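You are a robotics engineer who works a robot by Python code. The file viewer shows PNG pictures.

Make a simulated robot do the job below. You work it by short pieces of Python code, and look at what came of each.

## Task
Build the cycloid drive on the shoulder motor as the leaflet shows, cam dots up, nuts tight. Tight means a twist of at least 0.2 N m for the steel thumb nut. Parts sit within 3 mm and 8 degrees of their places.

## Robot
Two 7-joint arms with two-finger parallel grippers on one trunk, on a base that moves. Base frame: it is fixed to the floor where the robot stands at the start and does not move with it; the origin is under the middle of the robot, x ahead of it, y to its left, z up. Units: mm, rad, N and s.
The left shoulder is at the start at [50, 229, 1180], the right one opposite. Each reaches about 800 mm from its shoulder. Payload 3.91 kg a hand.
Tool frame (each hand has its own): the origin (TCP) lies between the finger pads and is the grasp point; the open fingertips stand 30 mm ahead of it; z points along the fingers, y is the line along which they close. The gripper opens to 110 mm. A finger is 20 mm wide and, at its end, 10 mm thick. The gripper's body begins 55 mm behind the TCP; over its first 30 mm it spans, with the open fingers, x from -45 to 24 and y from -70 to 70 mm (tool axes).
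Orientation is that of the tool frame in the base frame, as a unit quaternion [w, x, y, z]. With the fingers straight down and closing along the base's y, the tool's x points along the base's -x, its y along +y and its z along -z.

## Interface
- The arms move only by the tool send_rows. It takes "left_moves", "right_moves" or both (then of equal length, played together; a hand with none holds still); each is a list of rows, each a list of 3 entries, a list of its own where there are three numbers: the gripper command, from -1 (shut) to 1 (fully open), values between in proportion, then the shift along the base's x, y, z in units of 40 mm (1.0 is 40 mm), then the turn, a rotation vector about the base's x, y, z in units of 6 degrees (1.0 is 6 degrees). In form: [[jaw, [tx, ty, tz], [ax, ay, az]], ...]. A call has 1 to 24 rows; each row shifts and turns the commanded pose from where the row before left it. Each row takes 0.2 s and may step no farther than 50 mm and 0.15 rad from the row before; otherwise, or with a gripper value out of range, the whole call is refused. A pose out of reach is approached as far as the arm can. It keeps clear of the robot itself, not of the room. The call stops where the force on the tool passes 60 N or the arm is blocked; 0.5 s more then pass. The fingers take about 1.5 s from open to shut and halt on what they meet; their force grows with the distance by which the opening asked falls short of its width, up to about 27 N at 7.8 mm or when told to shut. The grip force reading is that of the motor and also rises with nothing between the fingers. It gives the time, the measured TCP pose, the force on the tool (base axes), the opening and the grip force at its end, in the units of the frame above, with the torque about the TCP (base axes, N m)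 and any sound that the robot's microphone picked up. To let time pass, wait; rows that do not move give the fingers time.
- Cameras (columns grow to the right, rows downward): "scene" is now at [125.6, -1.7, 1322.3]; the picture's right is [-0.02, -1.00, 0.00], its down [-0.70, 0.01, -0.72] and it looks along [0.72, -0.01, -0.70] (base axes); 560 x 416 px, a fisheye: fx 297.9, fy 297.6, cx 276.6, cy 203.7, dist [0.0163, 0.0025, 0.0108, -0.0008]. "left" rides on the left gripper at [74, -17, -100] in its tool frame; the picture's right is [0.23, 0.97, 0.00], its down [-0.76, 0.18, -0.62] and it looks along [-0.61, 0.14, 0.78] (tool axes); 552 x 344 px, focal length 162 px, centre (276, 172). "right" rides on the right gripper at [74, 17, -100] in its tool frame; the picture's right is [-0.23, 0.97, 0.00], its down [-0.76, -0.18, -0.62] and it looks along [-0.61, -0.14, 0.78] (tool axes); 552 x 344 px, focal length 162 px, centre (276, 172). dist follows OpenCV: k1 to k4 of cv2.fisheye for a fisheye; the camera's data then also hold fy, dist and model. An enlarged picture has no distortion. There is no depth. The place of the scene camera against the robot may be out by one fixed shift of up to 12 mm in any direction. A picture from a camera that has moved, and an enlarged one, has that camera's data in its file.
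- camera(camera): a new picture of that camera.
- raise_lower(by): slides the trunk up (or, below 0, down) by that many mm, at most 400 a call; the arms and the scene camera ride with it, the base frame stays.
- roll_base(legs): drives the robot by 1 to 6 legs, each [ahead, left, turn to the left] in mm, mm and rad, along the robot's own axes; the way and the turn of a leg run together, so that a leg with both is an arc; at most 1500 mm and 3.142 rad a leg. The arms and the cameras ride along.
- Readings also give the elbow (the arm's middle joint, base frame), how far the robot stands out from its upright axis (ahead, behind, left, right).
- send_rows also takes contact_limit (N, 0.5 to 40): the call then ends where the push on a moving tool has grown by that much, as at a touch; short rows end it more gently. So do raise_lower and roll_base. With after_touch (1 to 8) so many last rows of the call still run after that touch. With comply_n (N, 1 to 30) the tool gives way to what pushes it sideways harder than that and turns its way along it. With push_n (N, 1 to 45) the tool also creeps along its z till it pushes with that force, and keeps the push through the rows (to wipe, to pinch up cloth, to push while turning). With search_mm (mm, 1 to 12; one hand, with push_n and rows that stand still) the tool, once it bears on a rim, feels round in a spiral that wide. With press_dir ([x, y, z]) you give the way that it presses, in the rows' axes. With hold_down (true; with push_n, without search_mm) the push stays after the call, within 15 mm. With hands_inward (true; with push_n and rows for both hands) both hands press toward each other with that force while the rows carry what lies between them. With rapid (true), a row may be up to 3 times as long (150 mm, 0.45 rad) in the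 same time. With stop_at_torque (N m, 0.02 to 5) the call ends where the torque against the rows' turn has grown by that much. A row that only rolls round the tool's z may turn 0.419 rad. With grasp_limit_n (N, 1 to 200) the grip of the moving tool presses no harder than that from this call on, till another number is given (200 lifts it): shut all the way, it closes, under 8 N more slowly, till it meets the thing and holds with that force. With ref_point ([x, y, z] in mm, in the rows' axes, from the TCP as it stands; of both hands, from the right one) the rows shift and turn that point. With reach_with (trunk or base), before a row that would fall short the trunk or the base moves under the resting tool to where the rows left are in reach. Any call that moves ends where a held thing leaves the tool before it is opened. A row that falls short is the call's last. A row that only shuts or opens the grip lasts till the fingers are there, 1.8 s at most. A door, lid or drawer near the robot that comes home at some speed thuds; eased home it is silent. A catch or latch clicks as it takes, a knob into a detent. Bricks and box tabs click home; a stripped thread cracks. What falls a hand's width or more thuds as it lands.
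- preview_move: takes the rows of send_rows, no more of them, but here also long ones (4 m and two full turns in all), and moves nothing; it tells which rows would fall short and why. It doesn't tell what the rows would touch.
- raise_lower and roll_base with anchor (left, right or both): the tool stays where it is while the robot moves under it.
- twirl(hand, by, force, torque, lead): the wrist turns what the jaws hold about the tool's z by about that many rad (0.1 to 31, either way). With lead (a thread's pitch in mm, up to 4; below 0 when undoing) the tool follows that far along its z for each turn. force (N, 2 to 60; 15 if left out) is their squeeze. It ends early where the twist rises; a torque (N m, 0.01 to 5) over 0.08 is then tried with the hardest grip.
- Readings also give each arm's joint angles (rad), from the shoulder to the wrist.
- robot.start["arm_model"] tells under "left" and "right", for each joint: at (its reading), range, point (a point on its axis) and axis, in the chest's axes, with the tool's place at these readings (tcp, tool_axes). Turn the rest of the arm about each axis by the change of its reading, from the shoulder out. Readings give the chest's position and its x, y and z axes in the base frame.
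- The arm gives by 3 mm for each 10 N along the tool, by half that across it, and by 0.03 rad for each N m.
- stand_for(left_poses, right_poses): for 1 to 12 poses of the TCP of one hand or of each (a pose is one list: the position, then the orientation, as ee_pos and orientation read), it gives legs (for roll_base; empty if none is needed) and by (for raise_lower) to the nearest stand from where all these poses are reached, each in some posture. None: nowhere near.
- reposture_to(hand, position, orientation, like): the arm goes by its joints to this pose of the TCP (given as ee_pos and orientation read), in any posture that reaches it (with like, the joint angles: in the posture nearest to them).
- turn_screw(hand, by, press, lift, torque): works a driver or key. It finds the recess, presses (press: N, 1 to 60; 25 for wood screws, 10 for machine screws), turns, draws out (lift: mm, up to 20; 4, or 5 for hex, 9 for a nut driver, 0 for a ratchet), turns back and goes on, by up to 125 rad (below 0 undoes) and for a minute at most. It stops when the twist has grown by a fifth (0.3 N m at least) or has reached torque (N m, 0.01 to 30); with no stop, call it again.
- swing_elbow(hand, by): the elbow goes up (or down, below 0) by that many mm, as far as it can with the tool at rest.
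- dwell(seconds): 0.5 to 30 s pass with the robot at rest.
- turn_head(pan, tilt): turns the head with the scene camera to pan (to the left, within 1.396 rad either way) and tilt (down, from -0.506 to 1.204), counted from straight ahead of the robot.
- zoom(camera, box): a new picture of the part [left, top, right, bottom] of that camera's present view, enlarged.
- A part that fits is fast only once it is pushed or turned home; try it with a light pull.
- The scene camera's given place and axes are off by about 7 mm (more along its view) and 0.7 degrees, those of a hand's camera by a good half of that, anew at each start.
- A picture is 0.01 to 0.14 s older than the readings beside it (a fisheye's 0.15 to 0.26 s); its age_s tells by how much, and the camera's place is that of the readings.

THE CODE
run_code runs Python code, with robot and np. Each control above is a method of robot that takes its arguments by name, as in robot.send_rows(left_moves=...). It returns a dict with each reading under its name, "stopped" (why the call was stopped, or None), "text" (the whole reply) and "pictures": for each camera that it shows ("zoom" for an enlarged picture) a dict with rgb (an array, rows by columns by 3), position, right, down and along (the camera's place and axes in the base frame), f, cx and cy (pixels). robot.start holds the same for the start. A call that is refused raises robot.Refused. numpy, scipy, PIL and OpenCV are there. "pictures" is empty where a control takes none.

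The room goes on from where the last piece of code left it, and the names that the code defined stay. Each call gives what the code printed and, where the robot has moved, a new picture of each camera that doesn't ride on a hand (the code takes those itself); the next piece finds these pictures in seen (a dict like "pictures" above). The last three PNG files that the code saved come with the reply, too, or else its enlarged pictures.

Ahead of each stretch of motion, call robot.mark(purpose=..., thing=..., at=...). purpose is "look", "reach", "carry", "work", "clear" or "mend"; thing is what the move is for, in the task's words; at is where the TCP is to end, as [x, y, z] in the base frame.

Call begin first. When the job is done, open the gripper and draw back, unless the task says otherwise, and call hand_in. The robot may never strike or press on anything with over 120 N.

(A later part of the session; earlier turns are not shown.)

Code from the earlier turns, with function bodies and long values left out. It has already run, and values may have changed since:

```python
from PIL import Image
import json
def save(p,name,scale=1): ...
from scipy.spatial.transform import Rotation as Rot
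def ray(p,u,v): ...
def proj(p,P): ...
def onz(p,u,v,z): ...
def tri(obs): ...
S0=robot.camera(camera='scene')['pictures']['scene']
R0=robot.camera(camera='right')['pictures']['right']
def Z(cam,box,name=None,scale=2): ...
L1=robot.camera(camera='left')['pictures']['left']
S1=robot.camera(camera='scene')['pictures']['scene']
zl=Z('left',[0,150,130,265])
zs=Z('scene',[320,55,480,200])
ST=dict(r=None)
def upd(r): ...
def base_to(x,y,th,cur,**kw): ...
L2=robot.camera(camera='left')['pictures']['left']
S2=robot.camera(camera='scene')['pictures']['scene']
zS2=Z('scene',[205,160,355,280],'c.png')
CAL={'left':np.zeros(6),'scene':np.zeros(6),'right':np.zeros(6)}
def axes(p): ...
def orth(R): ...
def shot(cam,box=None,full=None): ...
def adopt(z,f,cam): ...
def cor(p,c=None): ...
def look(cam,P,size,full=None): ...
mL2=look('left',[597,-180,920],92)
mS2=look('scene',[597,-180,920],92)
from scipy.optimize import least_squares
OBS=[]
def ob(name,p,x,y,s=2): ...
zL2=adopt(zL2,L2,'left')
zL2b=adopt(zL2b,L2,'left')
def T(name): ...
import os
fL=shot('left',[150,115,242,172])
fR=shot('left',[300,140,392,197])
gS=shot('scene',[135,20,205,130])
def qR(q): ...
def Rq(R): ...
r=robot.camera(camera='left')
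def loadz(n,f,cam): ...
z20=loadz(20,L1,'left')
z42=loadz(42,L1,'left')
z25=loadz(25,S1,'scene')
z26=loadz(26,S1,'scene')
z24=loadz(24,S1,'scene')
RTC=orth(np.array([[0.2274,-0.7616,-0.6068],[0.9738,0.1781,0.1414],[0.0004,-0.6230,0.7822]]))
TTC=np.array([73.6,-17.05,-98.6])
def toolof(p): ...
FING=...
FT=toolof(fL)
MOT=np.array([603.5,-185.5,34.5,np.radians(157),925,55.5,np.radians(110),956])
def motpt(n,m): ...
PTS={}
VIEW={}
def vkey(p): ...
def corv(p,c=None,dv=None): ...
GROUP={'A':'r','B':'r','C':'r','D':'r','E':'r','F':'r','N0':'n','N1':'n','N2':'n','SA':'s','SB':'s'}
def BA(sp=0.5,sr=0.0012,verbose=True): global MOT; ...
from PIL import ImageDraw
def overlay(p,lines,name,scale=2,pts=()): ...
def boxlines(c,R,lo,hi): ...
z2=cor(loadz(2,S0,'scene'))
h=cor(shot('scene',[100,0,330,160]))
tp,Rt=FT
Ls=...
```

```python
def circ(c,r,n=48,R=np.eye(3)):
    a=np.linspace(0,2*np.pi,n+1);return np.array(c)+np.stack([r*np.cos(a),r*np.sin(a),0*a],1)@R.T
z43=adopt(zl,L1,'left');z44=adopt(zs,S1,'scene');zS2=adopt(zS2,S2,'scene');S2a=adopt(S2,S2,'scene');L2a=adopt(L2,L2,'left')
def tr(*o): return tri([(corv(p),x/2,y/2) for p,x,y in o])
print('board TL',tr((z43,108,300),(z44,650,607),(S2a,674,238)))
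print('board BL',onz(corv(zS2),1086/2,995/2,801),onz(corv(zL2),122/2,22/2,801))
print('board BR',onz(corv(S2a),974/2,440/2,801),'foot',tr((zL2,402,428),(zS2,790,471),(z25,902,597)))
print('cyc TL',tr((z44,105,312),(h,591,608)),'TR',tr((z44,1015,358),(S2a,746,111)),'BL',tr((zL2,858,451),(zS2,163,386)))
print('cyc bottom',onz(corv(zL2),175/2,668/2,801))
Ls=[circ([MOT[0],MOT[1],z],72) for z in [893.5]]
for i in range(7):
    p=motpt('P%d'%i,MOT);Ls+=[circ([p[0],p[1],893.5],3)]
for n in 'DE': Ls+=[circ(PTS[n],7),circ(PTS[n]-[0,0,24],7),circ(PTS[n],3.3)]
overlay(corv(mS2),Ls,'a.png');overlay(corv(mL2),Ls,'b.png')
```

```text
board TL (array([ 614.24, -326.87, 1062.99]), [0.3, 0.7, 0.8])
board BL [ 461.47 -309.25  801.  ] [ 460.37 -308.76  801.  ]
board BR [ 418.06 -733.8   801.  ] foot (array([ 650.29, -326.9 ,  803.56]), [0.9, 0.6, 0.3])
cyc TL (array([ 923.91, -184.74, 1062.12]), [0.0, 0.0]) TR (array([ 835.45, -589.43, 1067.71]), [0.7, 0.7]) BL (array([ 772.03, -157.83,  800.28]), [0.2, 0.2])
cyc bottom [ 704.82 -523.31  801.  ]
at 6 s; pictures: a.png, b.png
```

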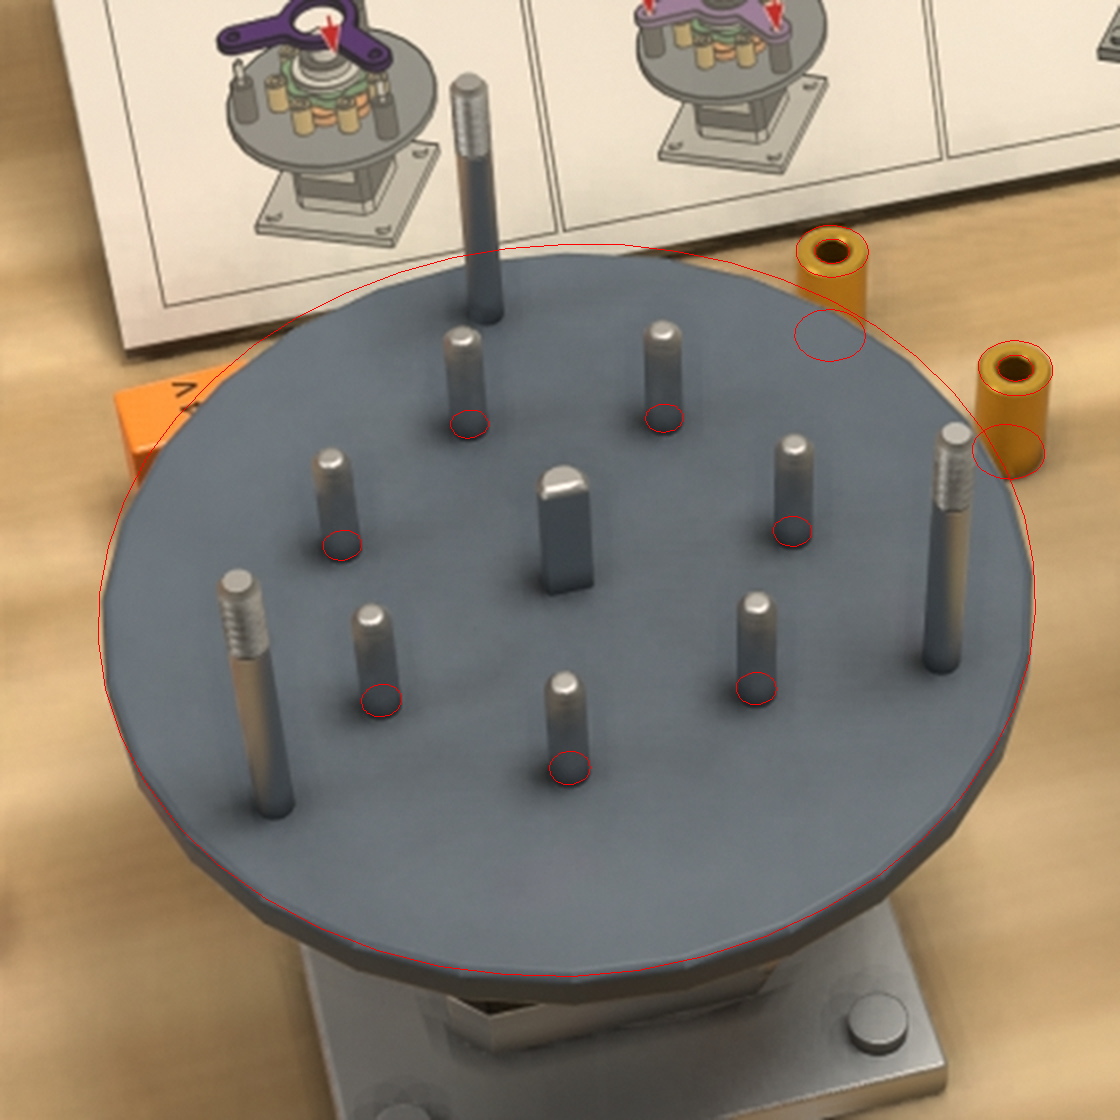

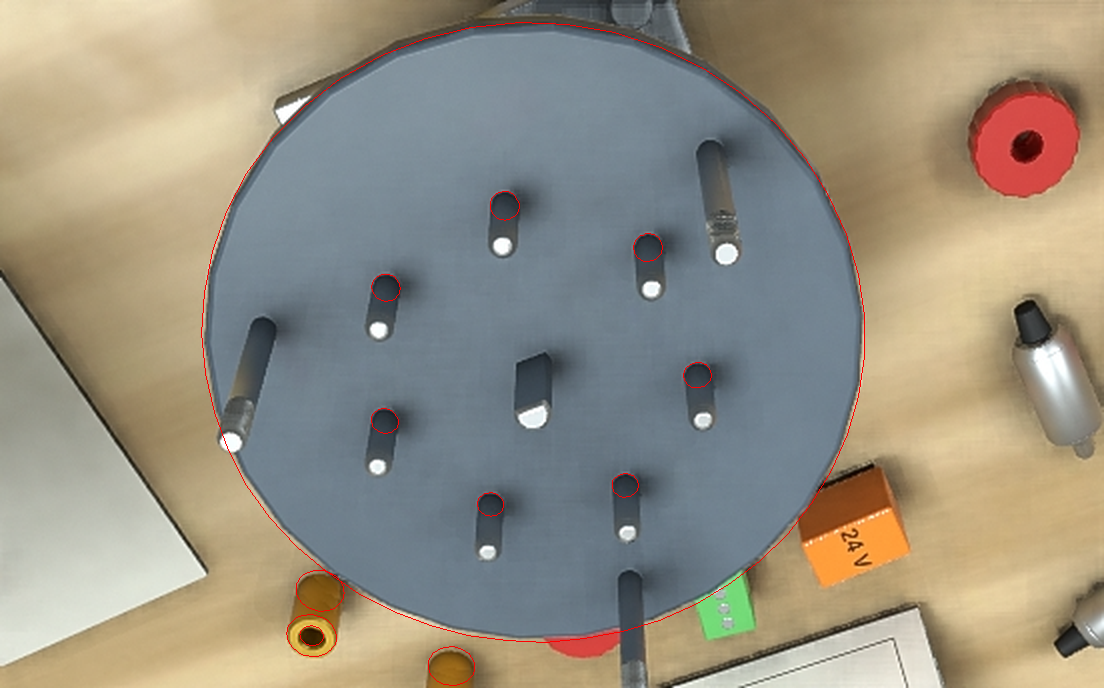

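```python
TZ=800.5;PZ=893.5
R00=qR([0,0,1,0])
def RY(psi,lean=0.0):
    "tool pointing down, yawed by psi (deg); lean (deg) about the closing axis, >0 tips the fingers away from the camera side"
    return Rot.from_euler('z',psi,degrees=True).as_matrix()@Rot.from_euler('y',-lean,degrees=True).as_matrix()@R00
def yawof(R): return np.degrees(np.arctan2(-R[0,1],R[1,1]))
def jaw(g): return float(np.clip(g/55-1,-1,1))
def pose(h='left'):
    r=ST['r'];return np.array(r[h+'_ee_pos'],float),qR(r[h+'_orientation'])
def quad(a,b,c,d,step=6):
    a,b,c,d=map(lambda x:np.array(x,float),(a,b,c,d));n=int(np.linalg.norm(b-a)/step)+1;m=int(np.linalg.norm(d-a)/step)+1
    s,t=np.meshgrid(np.linspace(0,1,n),np.linspace(0,1,m));s=s.reshape(-1,1);t=t.reshape(-1,1)
    return (a*(1-s)+b*s)*(1-t)+(d*(1-s)+c*s)*t
def cyl(x,y,z0,z1,r,top=True):
    out=[circ([x,y,z],r,max(8,int(r*2.5))) for z in np.linspace(z0,z1,max(2,int((z1-z0)/3)+1))]
    if top: out+=[circ([x,y,z1],q,max(6,int(q*1.5))) for q in np.arange(0,r,4)]
    return np.vstack(out)
OBST={'board':quad([461,-309,800],[400,-733,800],[552,-750,1065],[615,-325,1065]),
      'boardfoot':quad([461,-309,804],[400,-733,804],[590,-750,804],[651,-326,804]),
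      'cyc':quad([772,-157,800],[695,-575,800],[836,-590,1068],[918,-182,1066]),
      'cycfoot':quad([772,-157,804],[695,-575,804],[880,-600,804],[958,-185,804]),
      'plate':cyl(MOT[0],MOT[1],PZ-7,PZ,72)}
def setmot():
    for i in range(7):
        p=motpt('P%d'%i,MOT)
        if 'roll%d'%i not in OBST: OBST['P%d'%i]=cyl(p[0],p[1],PZ,p[2],3)
    for i in range(3): p=motpt('T%d'%i,MOT);OBST['T%d'%i]=cyl(p[0],p[1],PZ,p[2],3)
    OBST['shaft']=cyl(MOT[0],MOT[1],PZ,PZ+24,4)
setmot()
for n in 'ABCDE': OBST[n]=cyl(PTS[n][0],PTS[n][1],TZ,TZ+24,7)
for n in['SA','SB']: OBST[n]=cyl(PTS[n][0],PTS[n][1],TZ,TZ+32,7)
for n in['N0','N1','N2']: OBST[n]=cyl(PTS[n][0],PTS[n][1],TZ,TZ+14,14)
def sdbox(P,lo,hi):
    lo=np.array(lo,float);hi=np.array(hi,float);q=np.abs(P-(lo+hi)/2)-(hi-lo)/2
    return np.linalg.norm(np.maximum(q,0),axis=1)+np.minimum(q.max(1),0)
def clear(p,R,g,skip=()):
    best={}
    for n,O in OBST.items():
        if n in skip: continue
        P=(O-p)@R
        P=P[np.linalg.norm(P-[0,0,-90],axis=1)<230]
        if not len(P): continue
        A=P.copy();A[:,1]=np.abs(A[:,1]);w=max(55,g/2+16)
        d={'tip':sdbox(A,[-10,g/2,8],[10,g/2+10,30]),'fing':sdbox(A,[-11,g/2,-55],[11,g/2+15,8]),'body':sdbox(P,[-45,-w,-107],[25,w,-55]),
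           'cam':sdbox((P-TTC)@RTC,[-17,-17,-30],[17,17,3]),
           'wrist':np.maximum(np.linalg.norm(P[:,:2],axis=1)-45,np.abs(P[:,2]+170)-65)}
        k=min(d,key=lambda k:d[k].min());best[n]=(round(float(d[k].min()),1),k)
    return sorted([(v[0],n,v[1]) for n,v in best.items()])[:3]
def dense(wps,rad=40):
    "wps: list of (pos,R,gap[,corner radius]); returns dense arrays with rounded corners"
    P=[np.array(w[0],float) for w in wps];n=len(P)
    Rs=[Rot.from_matrix(w[1]) for w in wps]
    def at(t):
        i=min(int(t),n-2);f=t-i
        return P[i]*(1-f)+P[i+1]*f,(Rot.from_rotvec((Rs[i+1]*Rs[i].inv()).as_rotvec()*f)*Rs[i]),wps[i][2]*(1-f)+wps[i+1][2]*f
    L=[max(np.linalg.norm(P[i+1]-P[i]),1e-6) for i in range(n-1)]
    out=[];t0=0
    for i in range(1,n):
        if i<n-1:
            r=wps[i][3] if len(wps[i])>3 else rad
            a=min(r/L[i-1],0.5);b=min(r/L[i],0.5)
        else: a=b=0
        for t in np.linspace(t0,i-a,30): out.append(at(t))
        if i<n-1:
            p0=at(i-a)[0];p2=at(i+b)[0]
            for s in np.linspace(0,1,20):
                _,R,g=at(i-a+s*(a+b));out.append(((1-s)**2*p0+2*s*(1-s)*P[i]+s*s*p2,R,g))
        t0=i+b
    return out
def plan(wps,v=42,w=0.135,h='left',g0=None,nmin=2,start=None):
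    p,R=start or pose(h);g0=wps[0][2] if g0 is None else g0
    D=dense([(p,R,g0)]+list(wps))
    c=[0]
    for a,b in zip(D,D[1:]): c.append(c[-1]+max(np.linalg.norm(b[0]-a[0])/v,(b[1]*a[1].inv()).magnitude()/w,1e-9))
    c=np.array(c);N=max(nmin,int(np.ceil(c[-1]+1.4)))
    wt=np.ones(N);wt[0]=.55;wt[-1]=.35
    if N>3: wt[-2]=.75
    s=np.cumsum(wt)/wt.sum()*c[-1];rows=[];poses=[];pp,RR=p,Rot.from_matrix(R)
    for x in s:
        j=int(np.clip(np.searchsorted(c,x),1,len(c)-1));f=np.clip((x-c[j-1])/(c[j]-c[j-1]),0,1)
        q=D[j-1][0]*(1-f)+D[j][0]*f;Q=Rot.from_rotvec((D[j][1]*D[j-1][1].inv()).as_rotvec()*f)*D[j-1][1];g=D[j-1][2]*(1-f)+D[j][2]*f
        rows.append([jaw(g),[float(t) for t in (q-pp)/40],[float(t) for t in (Q*RR.inv()).as_rotvec()/np.radians(6)]]);poses.append((q,Q.as_matrix(),g));pp,RR=q,Q
    return rows,poses,D
def check(D,skip=(),held=None):
    worst={}
    for p,R,g in D[::3]+[D[-1]]:
        for d,n,k in clear(p,R.as_matrix(),held if held else g,skip):
            if d<worst.get(n,(1e9,))[0]: worst[n]=(d,k,np.round(p))
    return sorted([(v[0],n,v[1],tuple(v[2].tolist())) for n,v in worst.items()])[:4]
for n in 'DE':
    for psi in range(-100,10,15): print(n,psi,clear(np.array([PTS[n][0],PTS[n][1],TZ+11+30]),RY(psi),26,skip=(n,)))
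```

```text
D -100 [(1.5, 'T1', 'cam'), (11.0, 'plate', 'body'), (14.0, 'E', 'fing')]
D -85 [(7.7, 'T1', 'cam'), (12.5, 'boardfoot', 'tip'), (12.7, 'E', 'fing')]
D -70 [(10.0, 'boardfoot', 'tip'), (14.1, 'E', 'fing'), (14.1, 'P4', 'cam')]
D -55 [(11.1, 'boardfoot', 'tip'), (13.4, 'E', 'fing'), (14.6, 'T2', 'cam')]
D -40 [(11.3, 'boardfoot', 'tip'), (12.9, 'E', 'fing'), (14.5, 'T2', 'cam')]
D -25 [(10.0, 'boardfoot', 'tip'), (13.1, 'plate', 'body'), (16.3, 'E', 'fing')]
D -10 [(4.3, 'plate', 'body'), (11.7, 'boardfoot', 'tip'), (14.7, 'board', 'cam')]
D 5 [(3.0, 'plate', 'body'), (14.4, 'board', 'cam'), (16.4, 'boardfoot', 'tip')]
E -100 [(11.4, 'cycfoot', 'tip'), (13.1, 'cyc', 'tip'), (13.1, 'plate', 'body')]
E -85 [(-1.5, 'T1', 'cam'), (10.2, 'cycfoot', 'tip'), (11.6, 'cyc', 'tip')]
E -70 [(-3.4, 'T1', 'cam'), (10.1, 'cycfoot', 'tip'), (11.5, 'cyc', 'tip')]
E -55 [(11.3, 'cycfoot', 'tip'), (12.5, 'cyc', 'body'), (13.2, 'T1', 'cam')]
E -40 [(13.0, 'D', 'fing'), (13.9, 'cycfoot', 'tip'), (15.9, 'cyc', 'tip')]
E -25 [(16.4, 'D', 'fing'), (18.0, 'cycfoot', 'tip'), (20.0, 'cyc', 'tip')]
E -10 [(21.6, 'D', 'tip'), (22.8, 'cycfoot', 'tip'), (24.4, 'cyc', 'tip')]
E 5 [(16.8, 'plate', 'body'), (17.7, 'cycfoot', 'tip'), (19.7, 'cyc', 'tip')]
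at 6 s; pictures: none, as the robot has not moved
```

```python
LOG=[]
def brief(r,h='left'):
    R=qR(r[h+'_orientation']);s='t %.1f pos %s yaw %.1f tilt %s F %s Tq %s gap %.1f grip %.1f'%(r['time_s'],r[h+'_ee_pos'],yawof(R),np.round(np.degrees(R[:2,2]),2),r[h+'_wrist_force'],r[h+'_torque'],r[h+'_finger_gap'],r[h+'_grip_force'])
    ex=[l for l in r['text'].split('\n') if not any(l.startswith(k) for k in('time_s','left_ee','left_or','left_wrist_force:','left_torque:','left_fin','left_grip','left_joint a','left_elbow','right_','right j','trunk tr','robot x','stands','chest','head pan'))]
    return s+' q '+str(r[h+'_joint angles'])+(' STOP '+str(r['stopped']) if r['stopped'] else '')+(' | '+' | '.join(ex) if ex else '')
def run(rows,h='left',pre=True,**kw):
    for i in range(0,len(rows),24):
        ch=rows[i:i+24]
        if pre:
            t=robot.preview_move(**{h+'_moves':ch})['text']
            if 'every row is in reach' not in t: raise RuntimeError(t)
        r=upd(robot.send_rows(**{h+'_moves':ch},**kw));LOG.append(r);print(brief(r,h))
        if r['stopped']: break
    return r
def go(wps,skip=(),minc=3,held=None,v=42,w=0.135,g0=None,dry=False,**kw):
    rows,poses,D=plan(wps,v=v,w=w,g0=g0);c=check(D,skip,held);print(len(rows),'rows; clear',c)
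    if dry: print(robot.preview_move(left_moves=rows[:24])['text']);return
    if c and c[0][0]<minc: raise RuntimeError('clearance')
    return run(rows,**kw)
Dp=PTS['D']
W1=[([665,-255,1020],RY(-45),30)]
rows,poses,DD=plan(W1+[([Dp[0]+8,Dp[1]+6,930],RY(-45),30),([Dp[0],Dp[1],868],RY(-45),30)]);print(check(DD,skip=('D',)))
robot.mark(purpose='reach',thing='brass roller behind the motor',at=[float(Dp[0]),float(Dp[1]),842])
go(W1,g0=100)
f=robot.camera(camera='left')['pictures']['left'];save(f,'c.png',2)
m3=look('left',[610,-188,915],165,f);d3=look('left',[695,-295,824],92,f)
save(m3,'a.png',2);save(d3,'b.png',2);print(toolof(m3)[0])
```

```text
[(17.2, 'board', 'body', (677.0, -288.0, 951.0)), (18.1, 'E', 'tip', (674.0, -304.0, 868.0)), (31.7, 'T2', 'cam', (674.0, -304.0, 868.0)), (42.7, 'plate', 'tip', (679.0, -295.0, 929.0))]
8 rows; clear [(31.5, 'board', 'body', (665.0, -255.0, 1020.0)), (54.2, 'T1', 'tip', (665.0, -255.0, 1020.0)), (81.8, 'T2', 'tip', (655.0, -246.0, 1032.0)), (84.6, 'P4', 'tip', (665.0, -255.0, 1020.0))]
t 8.4 pos [663.8, -252.4, 1018.3] yaw -45.3 tilt [-0.06  0.15] F [-0.2, -0.2, 0.0] Tq [0.02, -0.05, 0.0] gap 29.6 grip 0.0 q [1.705, 0.6, -1.676, 1.532, 1.682, -1.552, 0.913] | left joints allow a turn about the tool's z of: [3.84, -2.094]
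[ 663.65 -252.54 1020.16]
at 8 s; pictures: scene, c.png, a.png, b.png
```

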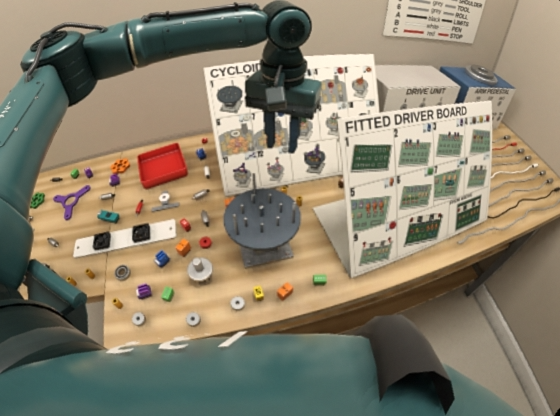

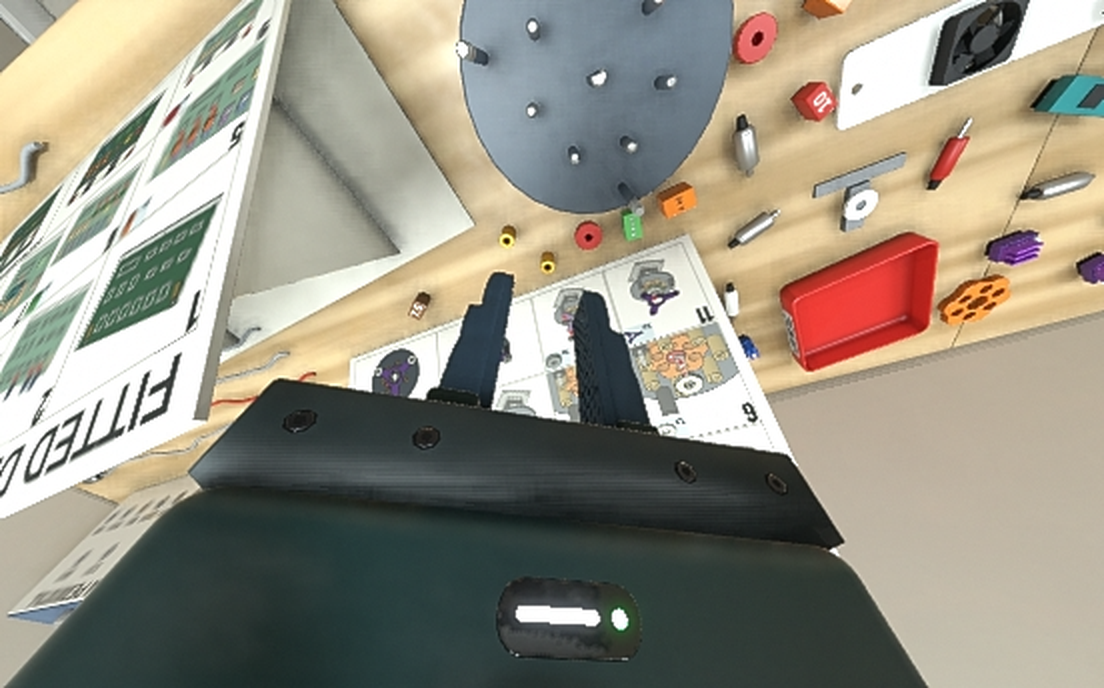

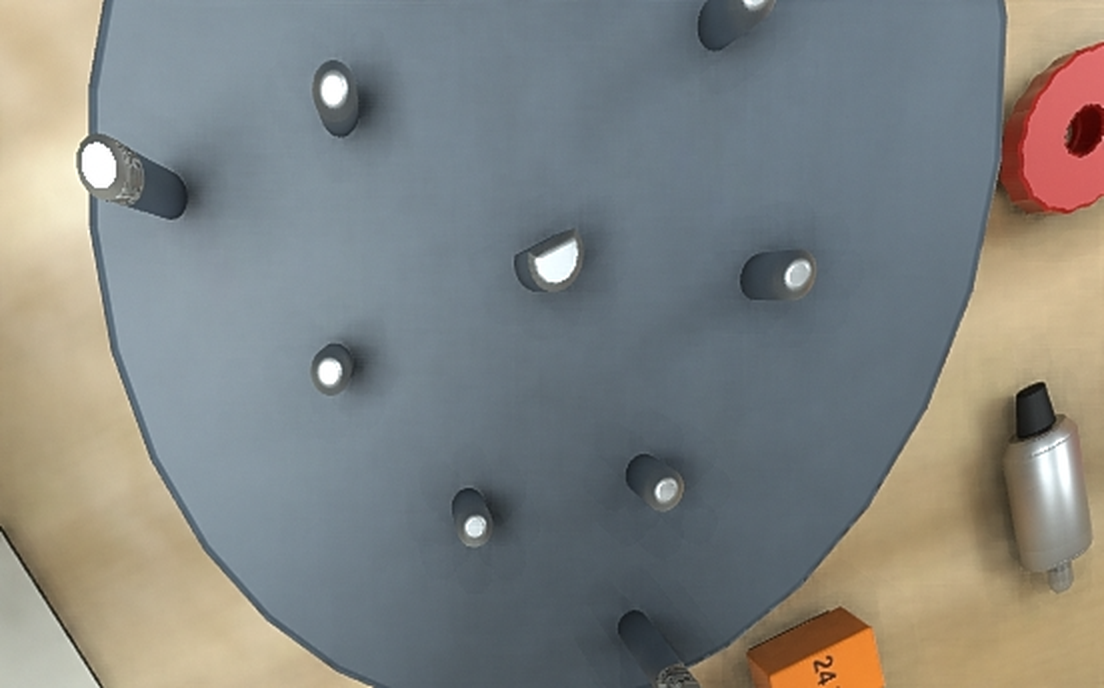

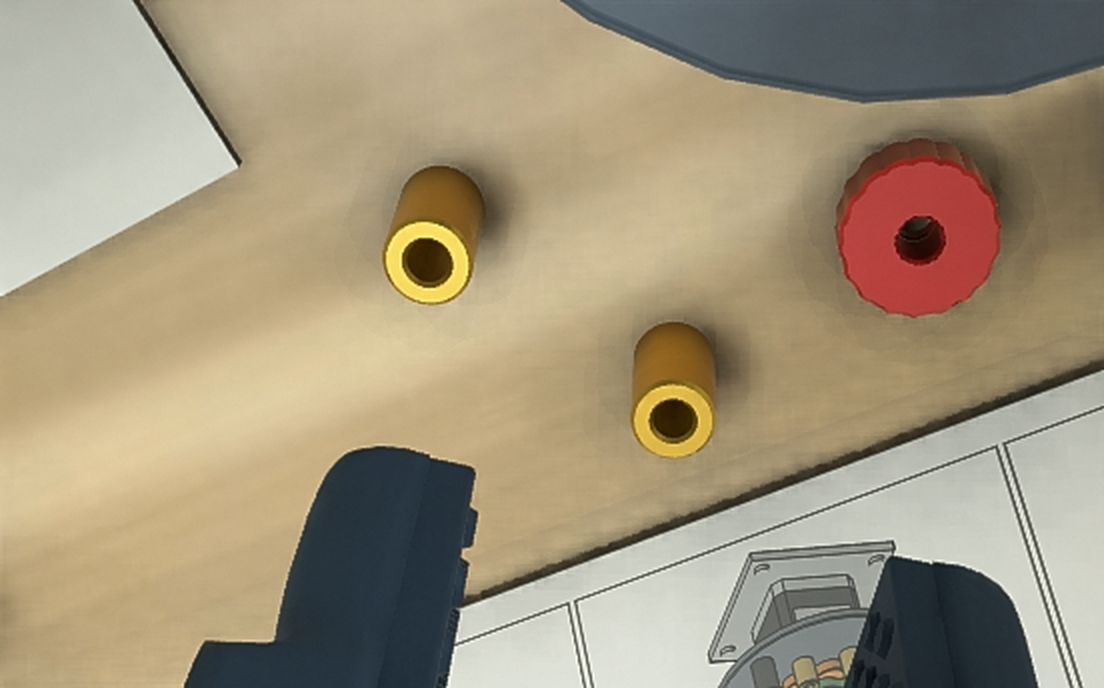

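```python
for n,x,y in [('P6',334,89),('P5',329,372),('P4',475,527),('P3',666,490),('P2',797,273),('T2',98,165)]: ob(n,m3,x,y)
ob('D',d3,428,262);ob('E',d3,673,420)
BA()
r=upd(robot.dwell(seconds=0.5));print(brief(r))
f=robot.camera(camera='left')['pictures']['left'];print(toolof(adopt(f,f,'left'))[0],r['chest position'])
t=shot('left',[370,130,440,190]);Image.fromarray(t['rgb'][::-1,::-1]).resize((1104,688),Image.LANCZOS).save('a.png')
shaft3=look('left',[610,-188,917],60,f);save(shaft3,'b.png',2)
```

```text
rms px 0.3437665167308023 worst [('T1', 'left', array([0.  , 1.88])), ('T2', 'left', array([0.36, 1.55])), ('T1', 'scene', array([ 0.43, -0.93]))]
left [ 2.89 -1.57 -1.26 -1.07  1.56 -0.12] sd [0.25 0.38 1.15 1.54 1.39 1.36]
scene [ 3.12  1.75 -4.35 -0.73  0.44  1.56]
mot [ 609.3  -187.62   35.8   157.47  915.43   58.77  110.26  945.54] sd [0.73 0.56 0.08 0.11 1.26 0.13 0.11 1.23]
fg [ 9.66 55.8  29.99]
{'A': [np.float64(584.2), np.float64(132.7), np.float64(825.5)], 'B': [np.float64(674.6), np.float64(188.4), np.float64(825.5)], 'C': [np.float64(670.6), np.float64(236.7), np.float64(825.4)], 'D': [np.float64(673.3), np.float64(-303.1), np.float64(825.4)], 'E': [np.float64(715.5), np.float64(-285.3), np.float64(825.4)], 'N0': [np.float64(538.9), np.float64(95.8), np.float64(815.3)], 'N1': [np.float64(503.2), np.float64(-4.5), np.float64(815.3)], 'N2': [np.float64(502.2), np.float64(-90.4), np.float64(815.3)], 'SA': [np.float64(706.1), np.float64(364.1), np.float64(832.9)], 'SB': [np.float64(698.9), np.float64(281.0), np.float64(832.9)]}
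left [ 245.9  132.  1287.7] [ 0.3  -0.09  0.16 -1.16 -1.07  0.39]
left [ 455.4  -88.5 1288.1] [-0.34  0.62 -0.08  0.6  -0.47 -0.62]
left [ 599.5 -212.5 1118.7] [ 0.08 -0.38  0.07  0.59  0.51  0.44]
scene [ 125.6   -1.7 1323.9] [-0.28 -0.1  -0.54 -0.68  1.04  0.56]
scene [ 291.4  -67.9 1316.5] [ 0.23  0.02  0.33  0.26 -0.87 -0.56]
t 8.9 pos [663.5, -252.2, 1018.6] yaw -45.3 tilt [0.04 0.11] F [0.1, 0.4, 0.2] Tq [0.0, -0.01, 0.0] gap 29.6 grip 0.1 q [1.707, 0.602, -1.676, 1.536, 1.681, -1.55, 0.916] | left_mean force: [0.07, 0.0, 0.14]
[ 663.42 -252.27 1020.52] [187.8, -9.8, 1180.7]
at 9 s; pictures: scene, a.png, b.png
```

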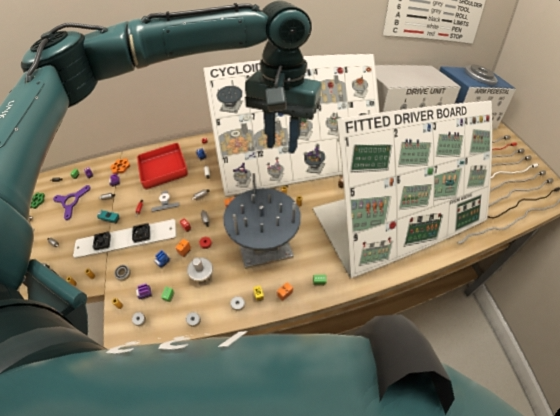

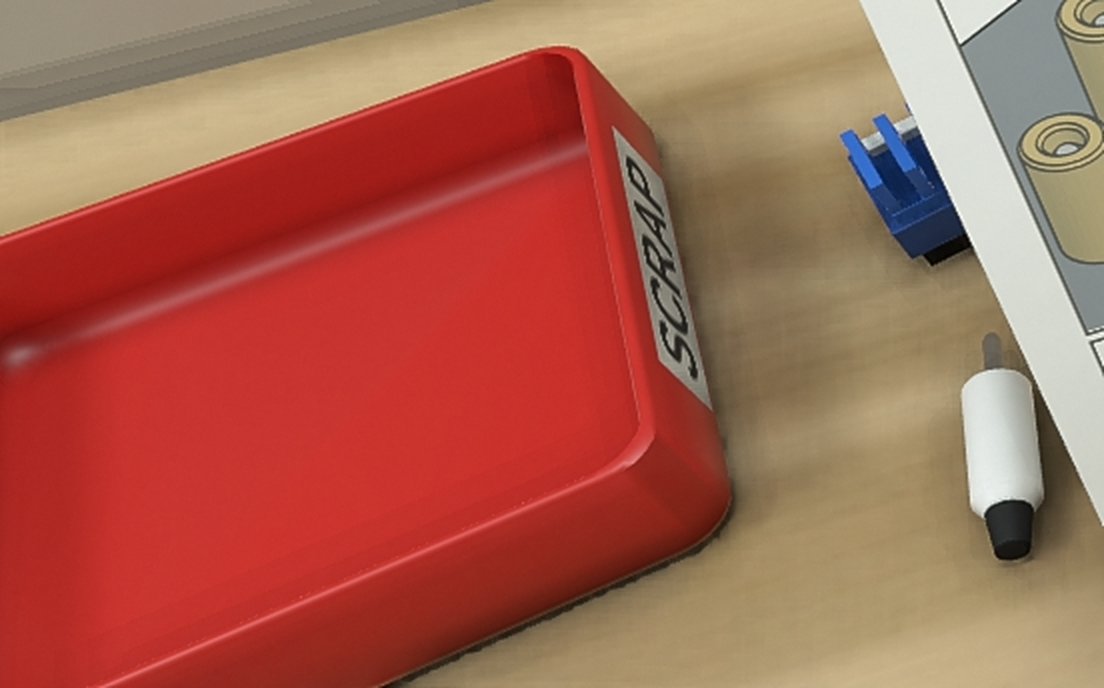

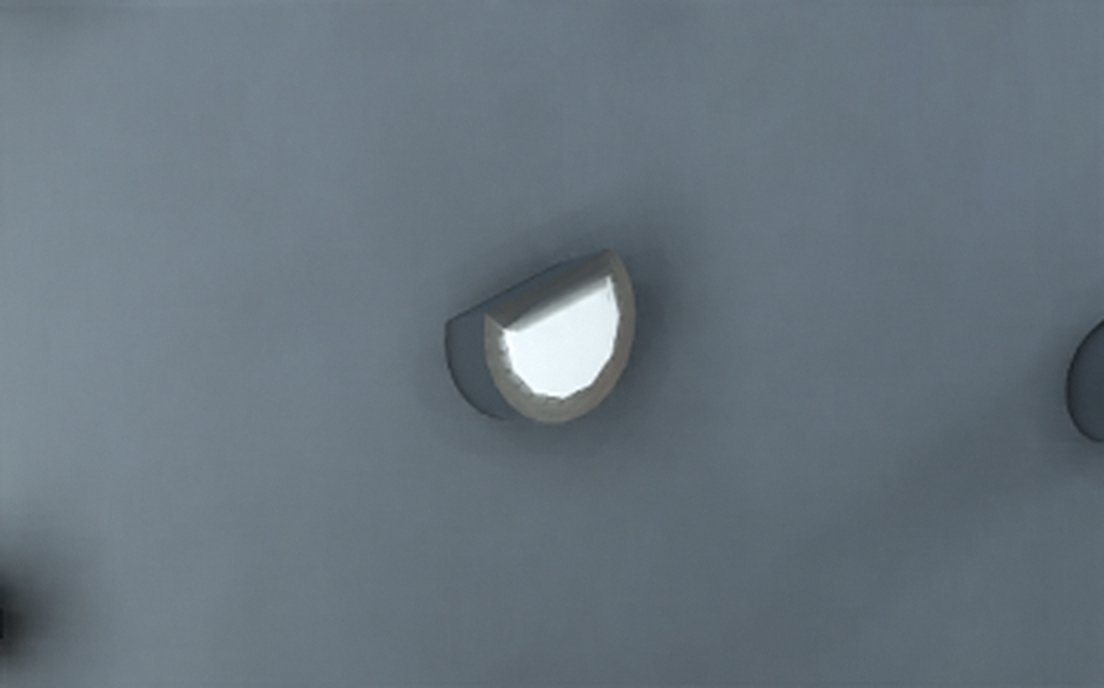

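```python
def refresh():
    f=robot.camera(camera='left')['pictures']['left'];ST['f']=adopt(f,f,'left');ST['tool']=toolof(ST['f']);return ST['f']
def pose(h='left'):
    if h=='left': return ST['tool']
    r=ST['r'];return np.array(r[h+'_ee_pos'],float),qR(r[h+'_orientation'])
def run(rows,h='left',pre=True,**kw):
    p0=ST['tool'][0]
    for i in range(0,len(rows),24):
        ch=rows[i:i+24]
        if pre:
            t=robot.preview_move(**{h+'_moves':ch})['text']
            if 'every row is in reach' not in t: raise RuntimeError(t)
        r=upd(robot.send_rows(**{h+'_moves':ch},**kw));LOG.append(r);print(brief(r,h))
        if r['stopped']: break
    refresh();p,R=ST['tool']
    if h=='left': print('   cam-tool',p,'yaw %.2f'%yawof(R),'tilt',np.degrees(R[:2,2]),'move err',p-p0-40*np.sum([x[1] for x in rows],0))
    return r
def lk(P,size=92): return look('left',P,size,ST['f'])
refresh();Dp=PTS['D']
go([([Dp[0]+8,Dp[1]+6,930],RY(-45),30),([Dp[0],Dp[1],868],RY(-45),30)],skip=('D',),v=35)
d4=lk(Dp+[10,10,0],120);overlay(cor(d4),[circ(Dp,6.7)],'a.png',pts=[Dp])
m4=lk([625,-215,915],200);save(m4,'b.png',2)
```

```text
7 rows; clear [(17.1, 'board', 'body', (676.0, -285.0, 954.0)), (18.2, 'E', 'tip', (673.0, -303.0, 868.0)), (31.0, 'T2', 'cam', (673.0, -303.0, 868.0)), (41.4, 'plate', 'tip', (678.0, -293.0, 933.0))]
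t 10.8 pos [673.7, -305.6, 867.4] yaw -44.8 tilt [-0.21  0.09] F [0.0, -0.2, -0.1] Tq [-0.04, 0.03, 0.01] gap 29.6 grip 0.0 q [1.433, 0.387, -1.754, 1.182, 1.543, -1.306, 0.806] | left joints allow a turn about the tool's z of: [3.665, -2.094]
   cam-tool [ 675.81 -305.39  870.26] yaw -44.76 tilt [-0.15 -0.04] move err [ 2.48 -2.28  2.26]
at 11 s; pictures: scene, a.png, b.png
```

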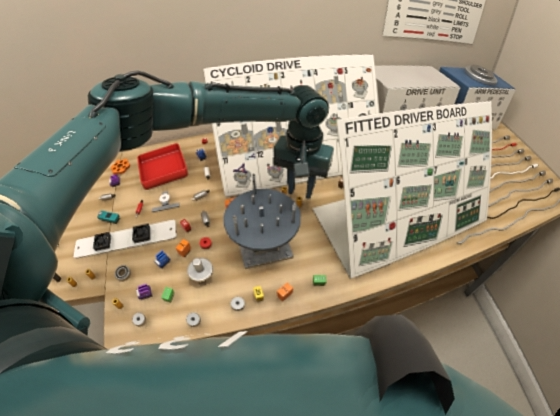

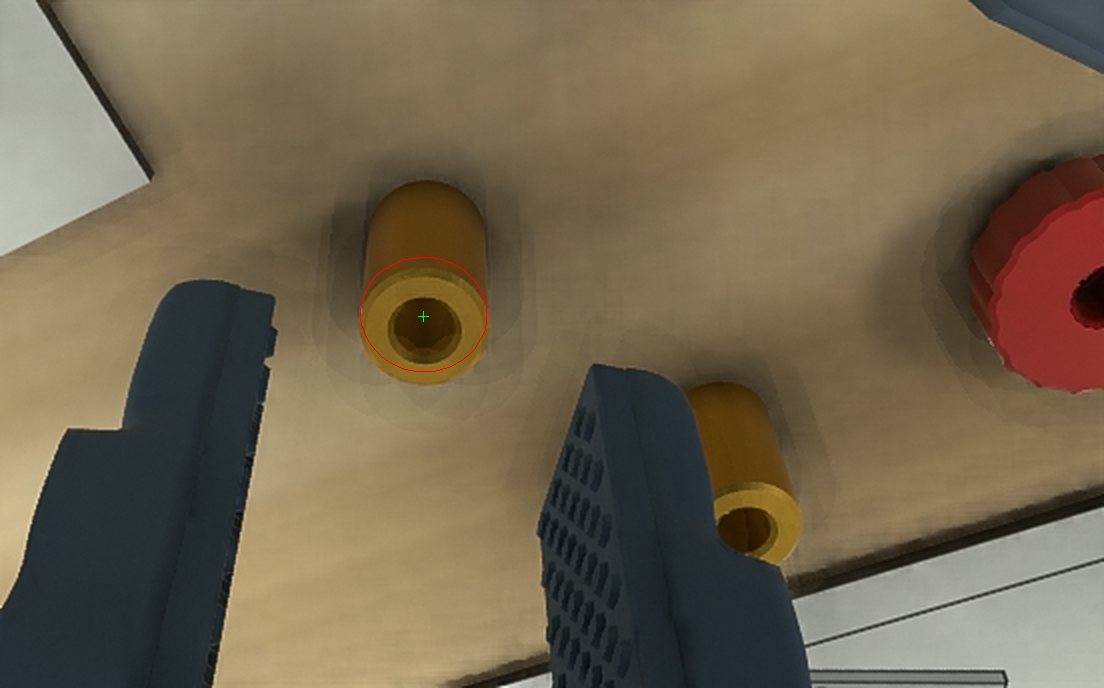

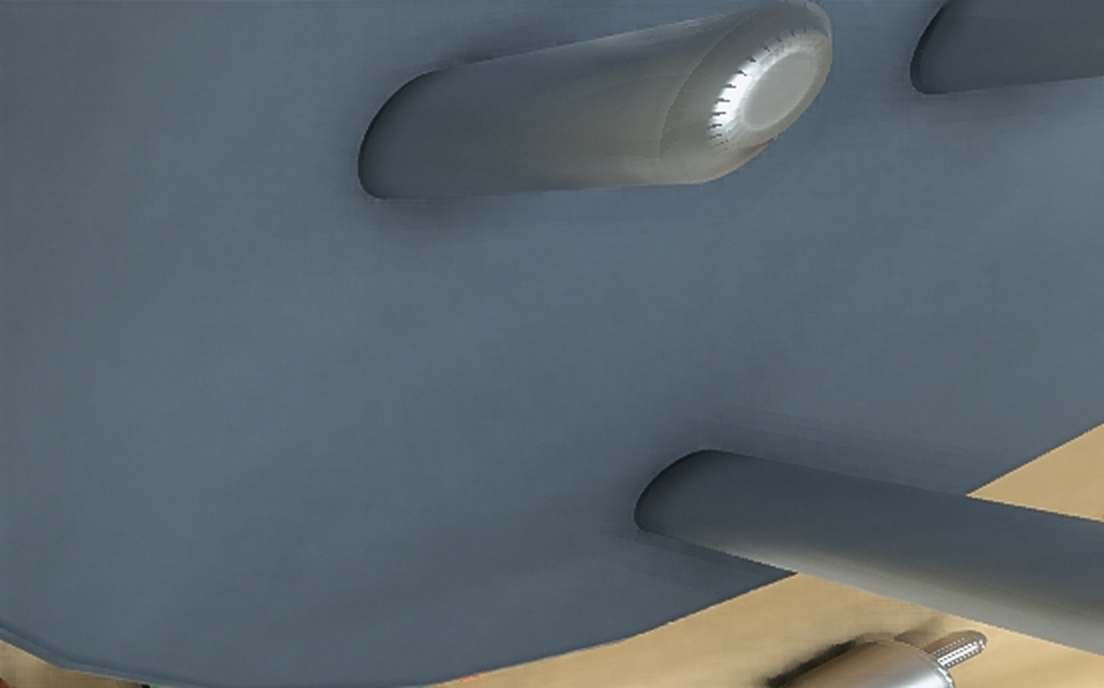

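```python
ob('D',d4,425,331);ob('E',d4,745,529);ob('P4',m4,772,93)
import copy
print('--- camera given place');BA(sp=1.0,sr=0.002)
OBS_cam=list(OBS);FING_cam=list(FING);FT_cam=FT
rd={vkey(z42):([319.6,149.0,1189.4],[0,0,1,0]),vkey(mL2):([519.6,-127.8,1188.8],[0,.38,.925,0]),vkey(m3):(LOG[0]['left_ee_pos'],LOG[0]['left_orientation']),vkey(d4):(LOG[1]['left_ee_pos'],LOG[1]['left_orientation'])}
def fromtcp(p,pos,q):
    p=dict(p);R=qR(q);p['pos0']=np.array(pos)+R@TTC;p['Rp']=R@RTC;p['Rz']=p['Rp'];return p
cache={}
def conv(p):
    if p['cam']!='left': return p
    if id(p) not in cache: cache[id(p)]=fromtcp(p,*rd[vkey(p)])
    return cache[id(p)]
OBS=[(n,conv(p),u,v) for n,p,u,v in OBS_cam];FING=[(conv(p),u,v,s) for p,u,v,s in FING_cam];FT=toolof(FING[0][0])
print('--- TCP reading');BA(sp=1.0,sr=0.002)
```

```text
--- camera given place
rms px 0.33238598299461086 worst [('T1', 'left', array([0.  , 1.83])), ('T2', 'left', array([0.36, 1.45])), ('P0', 'left', array([ 0.73, -0.96]))]
left [ 2.88 -1.73 -0.89 -1.88  1.52  0.29] sd [0.32 0.4  1.17 1.76 1.8  1.54]
scene [ 3.17  2.01 -4.02  0.68  0.52  1.55]
mot [ 610.32 -188.08   35.88  157.48  914.69   58.91  110.26  944.8 ] sd [0.88 0.66 0.09 0.12 1.3  0.15 0.12 1.27]
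fg [ 9.64 55.66 29.99]
{'A': [np.float64(585.2), np.float64(132.6), np.float64(824.7)], 'B': [np.float64(675.8), np.float64(188.5), np.float64(824.7)], 'C': [np.float64(671.8), np.float64(236.8), np.float64(824.7)], 'D': [np.float64(674.6), np.float64(-303.9), np.float64(824.7)], 'E': [np.float64(716.7), np.float64(-285.7), np.float64(824.7)], 'N0': [np.float64(539.9), np.float64(95.7), np.float64(814.3)], 'N1': [np.float64(504.1), np.float64(-4.7), np.float64(814.3)], 'N2': [np.float64(503.1), np.float64(-90.7), np.float64(814.3)], 'SA': [np.float64(707.3), np.float64(364.4), np.float64(832.1)], 'SB': [np.float64(700.1), np.float64(281.2), np.float64(832.1)]}
left [ 245.9  132.  1287.7] [ 0.49 -0.08  0.11 -1.74 -0.94  0.81]
left [ 455.4  -88.5 1288.1] [-0.34  0.76  0.05  0.   -1.27 -0.3 ]
left [ 599.5 -212.5 1118.7] [ 0.93 -0.88  0.21  1.01  0.93  1.19]
left [ 611.8 -265.6  969. ] [-0.69  0.32  0.17  0.29 -0.51 -1.43]
scene [ 125.6   -1.7 1323.9] [-0.75 -0.07 -1.05 -0.96  0.85  0.62]
scene [ 291.4  -67.9 1316.5] [ 0.39 -0.07  0.4   0.67 -0.44 -0.59]
--- TCP reading
rms px 0.33444148352457964 worst [('T1', 'left', array([0.03, 1.85])), ('T2', 'left', array([0.37, 1.4 ])), ('P0', 'left', array([ 0.82, -1.02]))]
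left [ 2.85 -1.52 -0.96 -0.66  1.68  1.15] sd [0.32 0.4  1.18 1.74 1.79 1.55]
scene [ 3.08  3.02 -4.23  0.02  0.7   1.81]
mot [ 609.64 -188.1    35.94  157.47  912.92   58.99  110.28  943.12] sd [0.86 0.67 0.09 0.12 1.34 0.15 0.12 1.3 ]
fg [ 9.64 55.69 29.99]
{'A': [np.float64(584.4), np.float64(133.1), np.float64(823.0)], 'B': [np.float64(675.0), np.float64(188.9), np.float64(823.0)], 'C': [np.float64(671.0), np.float64(237.4), np.float64(823.0)], 'D': [np.float64(673.6), np.float64(-303.9), np.float64(823.0)], 'E': [np.float64(715.6), np.float64(-285.8), np.float64(823.0)], 'N0': [np.float64(539.0), np.float64(96.2), np.float64(812.7)], 'N1': [np.float64(503.1), np.float64(-4.3), np.float64(812.7)], 'N2': [np.float64(502.1), np.float64(-90.5), np.float64(812.7)], 'SA': [np.float64(706.7), np.float64(365.1), np.float64(830.5)], 'SB': [np.float64(699.4), np.float64(281.8), np.float64(830.5)]}
left [ 246.    131.95 1288.  ] [ 0.3   0.12 -0.28 -1.49 -0.02  1.39]
left [ 455.27  -88.19 1287.4 ] [-0.66  0.63 -0.26 -0.14 -0.49 -0.53]
left [ 600.01 -212.35 1117.07] [ 0.45 -0.96  0.38  0.83 -0.14  0.2 ]
left [ 609.81 -266.02  966.3 ] [ 0.46  0.31  1.1   0.27 -1.11 -1.28]
scene [ 125.6   -1.7 1323.9] [-1.03  0.12 -1.2  -0.75  0.88  0.66]
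scene [ 291.4  -67.9 1316.5] [ 0.36 -0.29  0.23  0.53  0.01 -0.61]
at 11 s; pictures: none, as the robot has not moved
```

```python
def avgpose(f,pos,q):
    p1,R1=toolof(f);R2=qR(q)
    return (p1+np.array(pos))/2,orth(R1+R2)
def settool(p,tool):
    p=dict(p);p['pos0']=tool[0]+tool[1]@TTC;p['Rp']=tool[1]@RTC;p['Rz']=p['Rp'];p['tool']=tool;return p
cache={}
def conv(p):
    if p['cam']!='left': return p
    if id(p) not in cache: cache[id(p)]=settool(p,avgpose(p,*rd[vkey(p)]))
    return cache[id(p)]
OBS=[(n,conv(p),u,v) for n,p,u,v in OBS_cam];FING=[(conv(p),u,v,s) for p,u,v,s in FING_cam];FT=toolof(FING[0][0]);d4=conv(d4)
BA(sp=0.6,sr=0.0012,verbose=False);print(CAL,MOT,PTS['D'],PTS['E'])
def refresh():
    f=robot.camera(camera='left')['pictures']['left'];f=adopt(f,f,'left');r=ST['r']
    ST['tool']=avgpose(f,r['left_ee_pos'],r['left_orientation']);ST['f']=settool(f,ST['tool']);return ST['f']
def lz(box):
    z=dict(robot.zoom(camera='left',box=[float(b) for b in box])['pictures']['zoom']);z['cam']='left';return settool(z,ST['tool'])
def lk(P,size=92):
    u,v=proj(cor(ST['f']),P);h=size/2*344/552;u=np.clip(u,size/2,552-size/2);v=np.clip(v,h,344-h)
    return lz([u-size/2,v-h,u+size/2,v+h])
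refresh();RZ=PTS['D'][2];TZ=RZ-24;PZ=MOT[4]-21
X=onz(cor(d4),425/2,331/2,RZ);print(X,pose()[0])
rows,_,_=plan([([X[0],X[1],RZ+17],RY(-45),30)],v=18)
r=run(rows+[[-1,[0,0,0],[0,0,0]]])
g=lk(pose()[0]-[0,0,30],92);overlay(cor(g),[circ(X,6.7)],'a.png',pts=[X])
```

```text
{'left': array([ 2.88, -1.52, -1.11, -0.  ,  0.  ,  0.  ]), 'scene': array([ 3.13,  2.44, -4.39, -0.  ,  0.  ,  0.  ]), 'right': array([0., 0., 0., 0., 0., 0.])} [ 609.77 -188.02   35.91    2.75  913.74   58.94    1.92  943.94] [ 673.89 -303.87  823.68] [ 715.92 -285.7   823.7 ]
[ 673.99 -304.09  823.68] [ 674.75 -305.5   868.83]
t 12.5 pos [674.5, -304.2, 838.2] yaw -44.8 tilt [-0.21  0.09] F [0.5, -1.1, -0.8] Tq [-0.01, -0.02, 0.0] gap 13.1 grip 26.9 q [1.388, 0.367, -1.784, 1.14, 1.531, -1.246, 0.796] | left joints allow a turn about the tool's z of: [3.665, -2.094]
   cam-tool [ 674.02 -303.81  839.51] yaw -44.74 tilt [-0.15  0.02] move err [ 0.03  0.28 -1.17]
at 13 s; pictures: scene, a.png
```

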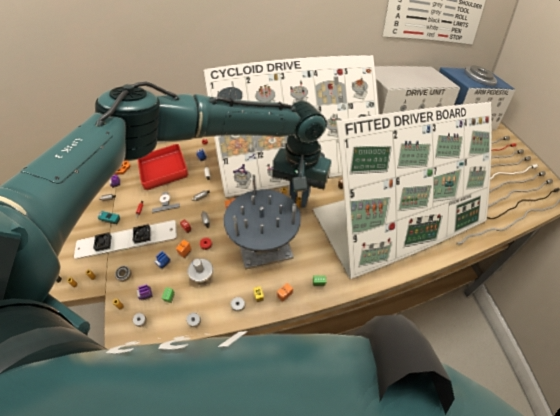

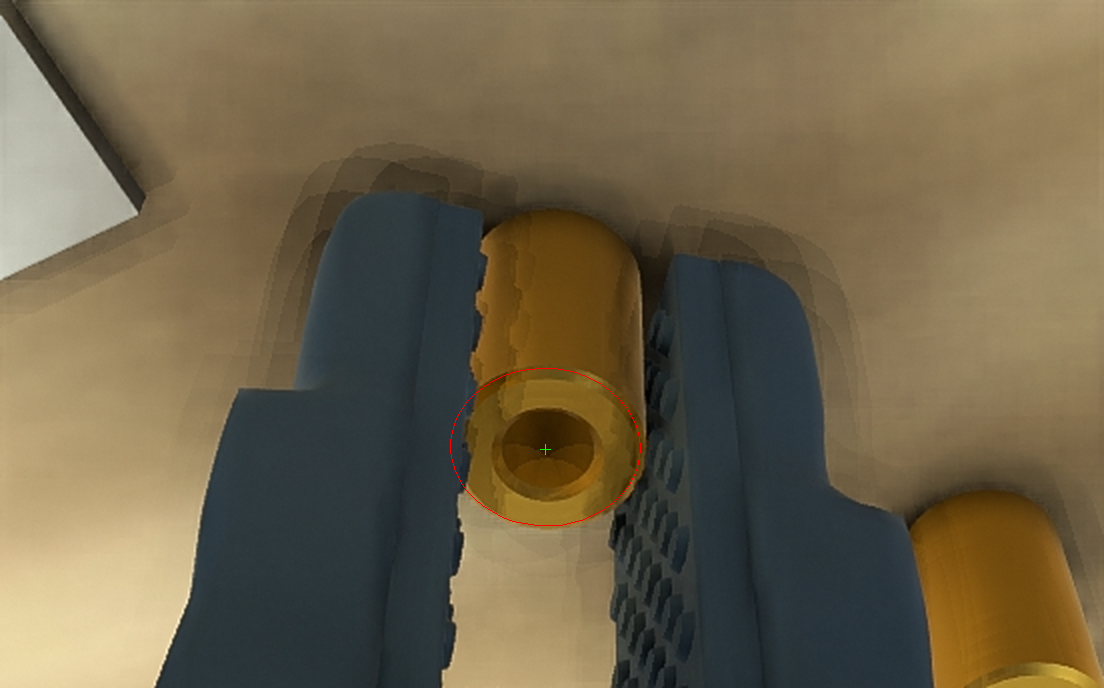

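```python
def intool(X): p,R=pose();return R.T@(np.array(X)-p)
HELD=intool(onz(cor(g),547/2,455/2,RZ));print(HELD)
HB=HELD+[0,0,24]
def tcp_for(X,R,off): return np.array(X,float)-R@np.array(off)
del OBST['D']
pin=motpt('P4',MOT);R=RY(-45);tgt=tcp_for(pin+[0,0,4],R,HB);p0=pose()[0]
robot.mark(purpose='carry',thing='brass roller onto its pin',at=[float(tgt[0]),float(tgt[1]),PZ+HB[2]])
go([(p0+[3,6,70],R,0,25),([p0[0]-5,p0[1]+35,tgt[2]+18],R,0,40),(tgt+[0,0,14],R,0,12),(tgt,R,0)],held=13.5,v=35)
a=lk(pin,92);overlay(cor(a),[circ(pose()[0]+pose()[1]@HB,7),circ(pose()[0]+pose()[1]@HELD,7)],'a.png',pts=[pin])
b=lk([MOT[0],MOT[1],914],260);overlay(cor(b),[],'b.png',pts=[motpt('P%d'%i,MOT) for i in range(7)])
s=look('scene',pin,60);overlay(cor(s),[circ(pose()[0]+pose()[1]@HB,7)],'c.png',pts=[pin])
```

```text
[-0.63  0.01 15.83]
8 rows; clear [(12.4, 'T1', 'fing', (633.0, -214.0, 958.0)), (13.6, 'P4', 'tip', (633.0, -214.0, 958.0)), (14.7, 'T2', 'cam', (674.0, -304.0, 840.0)), (15.7, 'P5', 'tip', (633.0, -214.0, 958.0))]
t 14.5 pos [631.5, -214.4, 955.5] yaw -45.3 tilt [-0.11  0.04] F [1.1, -0.4, -0.3] Tq [0.01, -0.02, -0.02] gap 13.1 grip 27.7 q [1.611, 0.707, -1.744, 1.768, 1.573, -1.419, 1.049] | left joints allow a turn about the tool's z of: [4.014, -1.92]
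   cam-tool [ 631.89 -215.17  956.83] yaw -45.30 tilt [-0.05 -0.01] move err [-1.33 -0.81 -0.74]
at 15 s; pictures: scene, a.png, b.png, c.png
```

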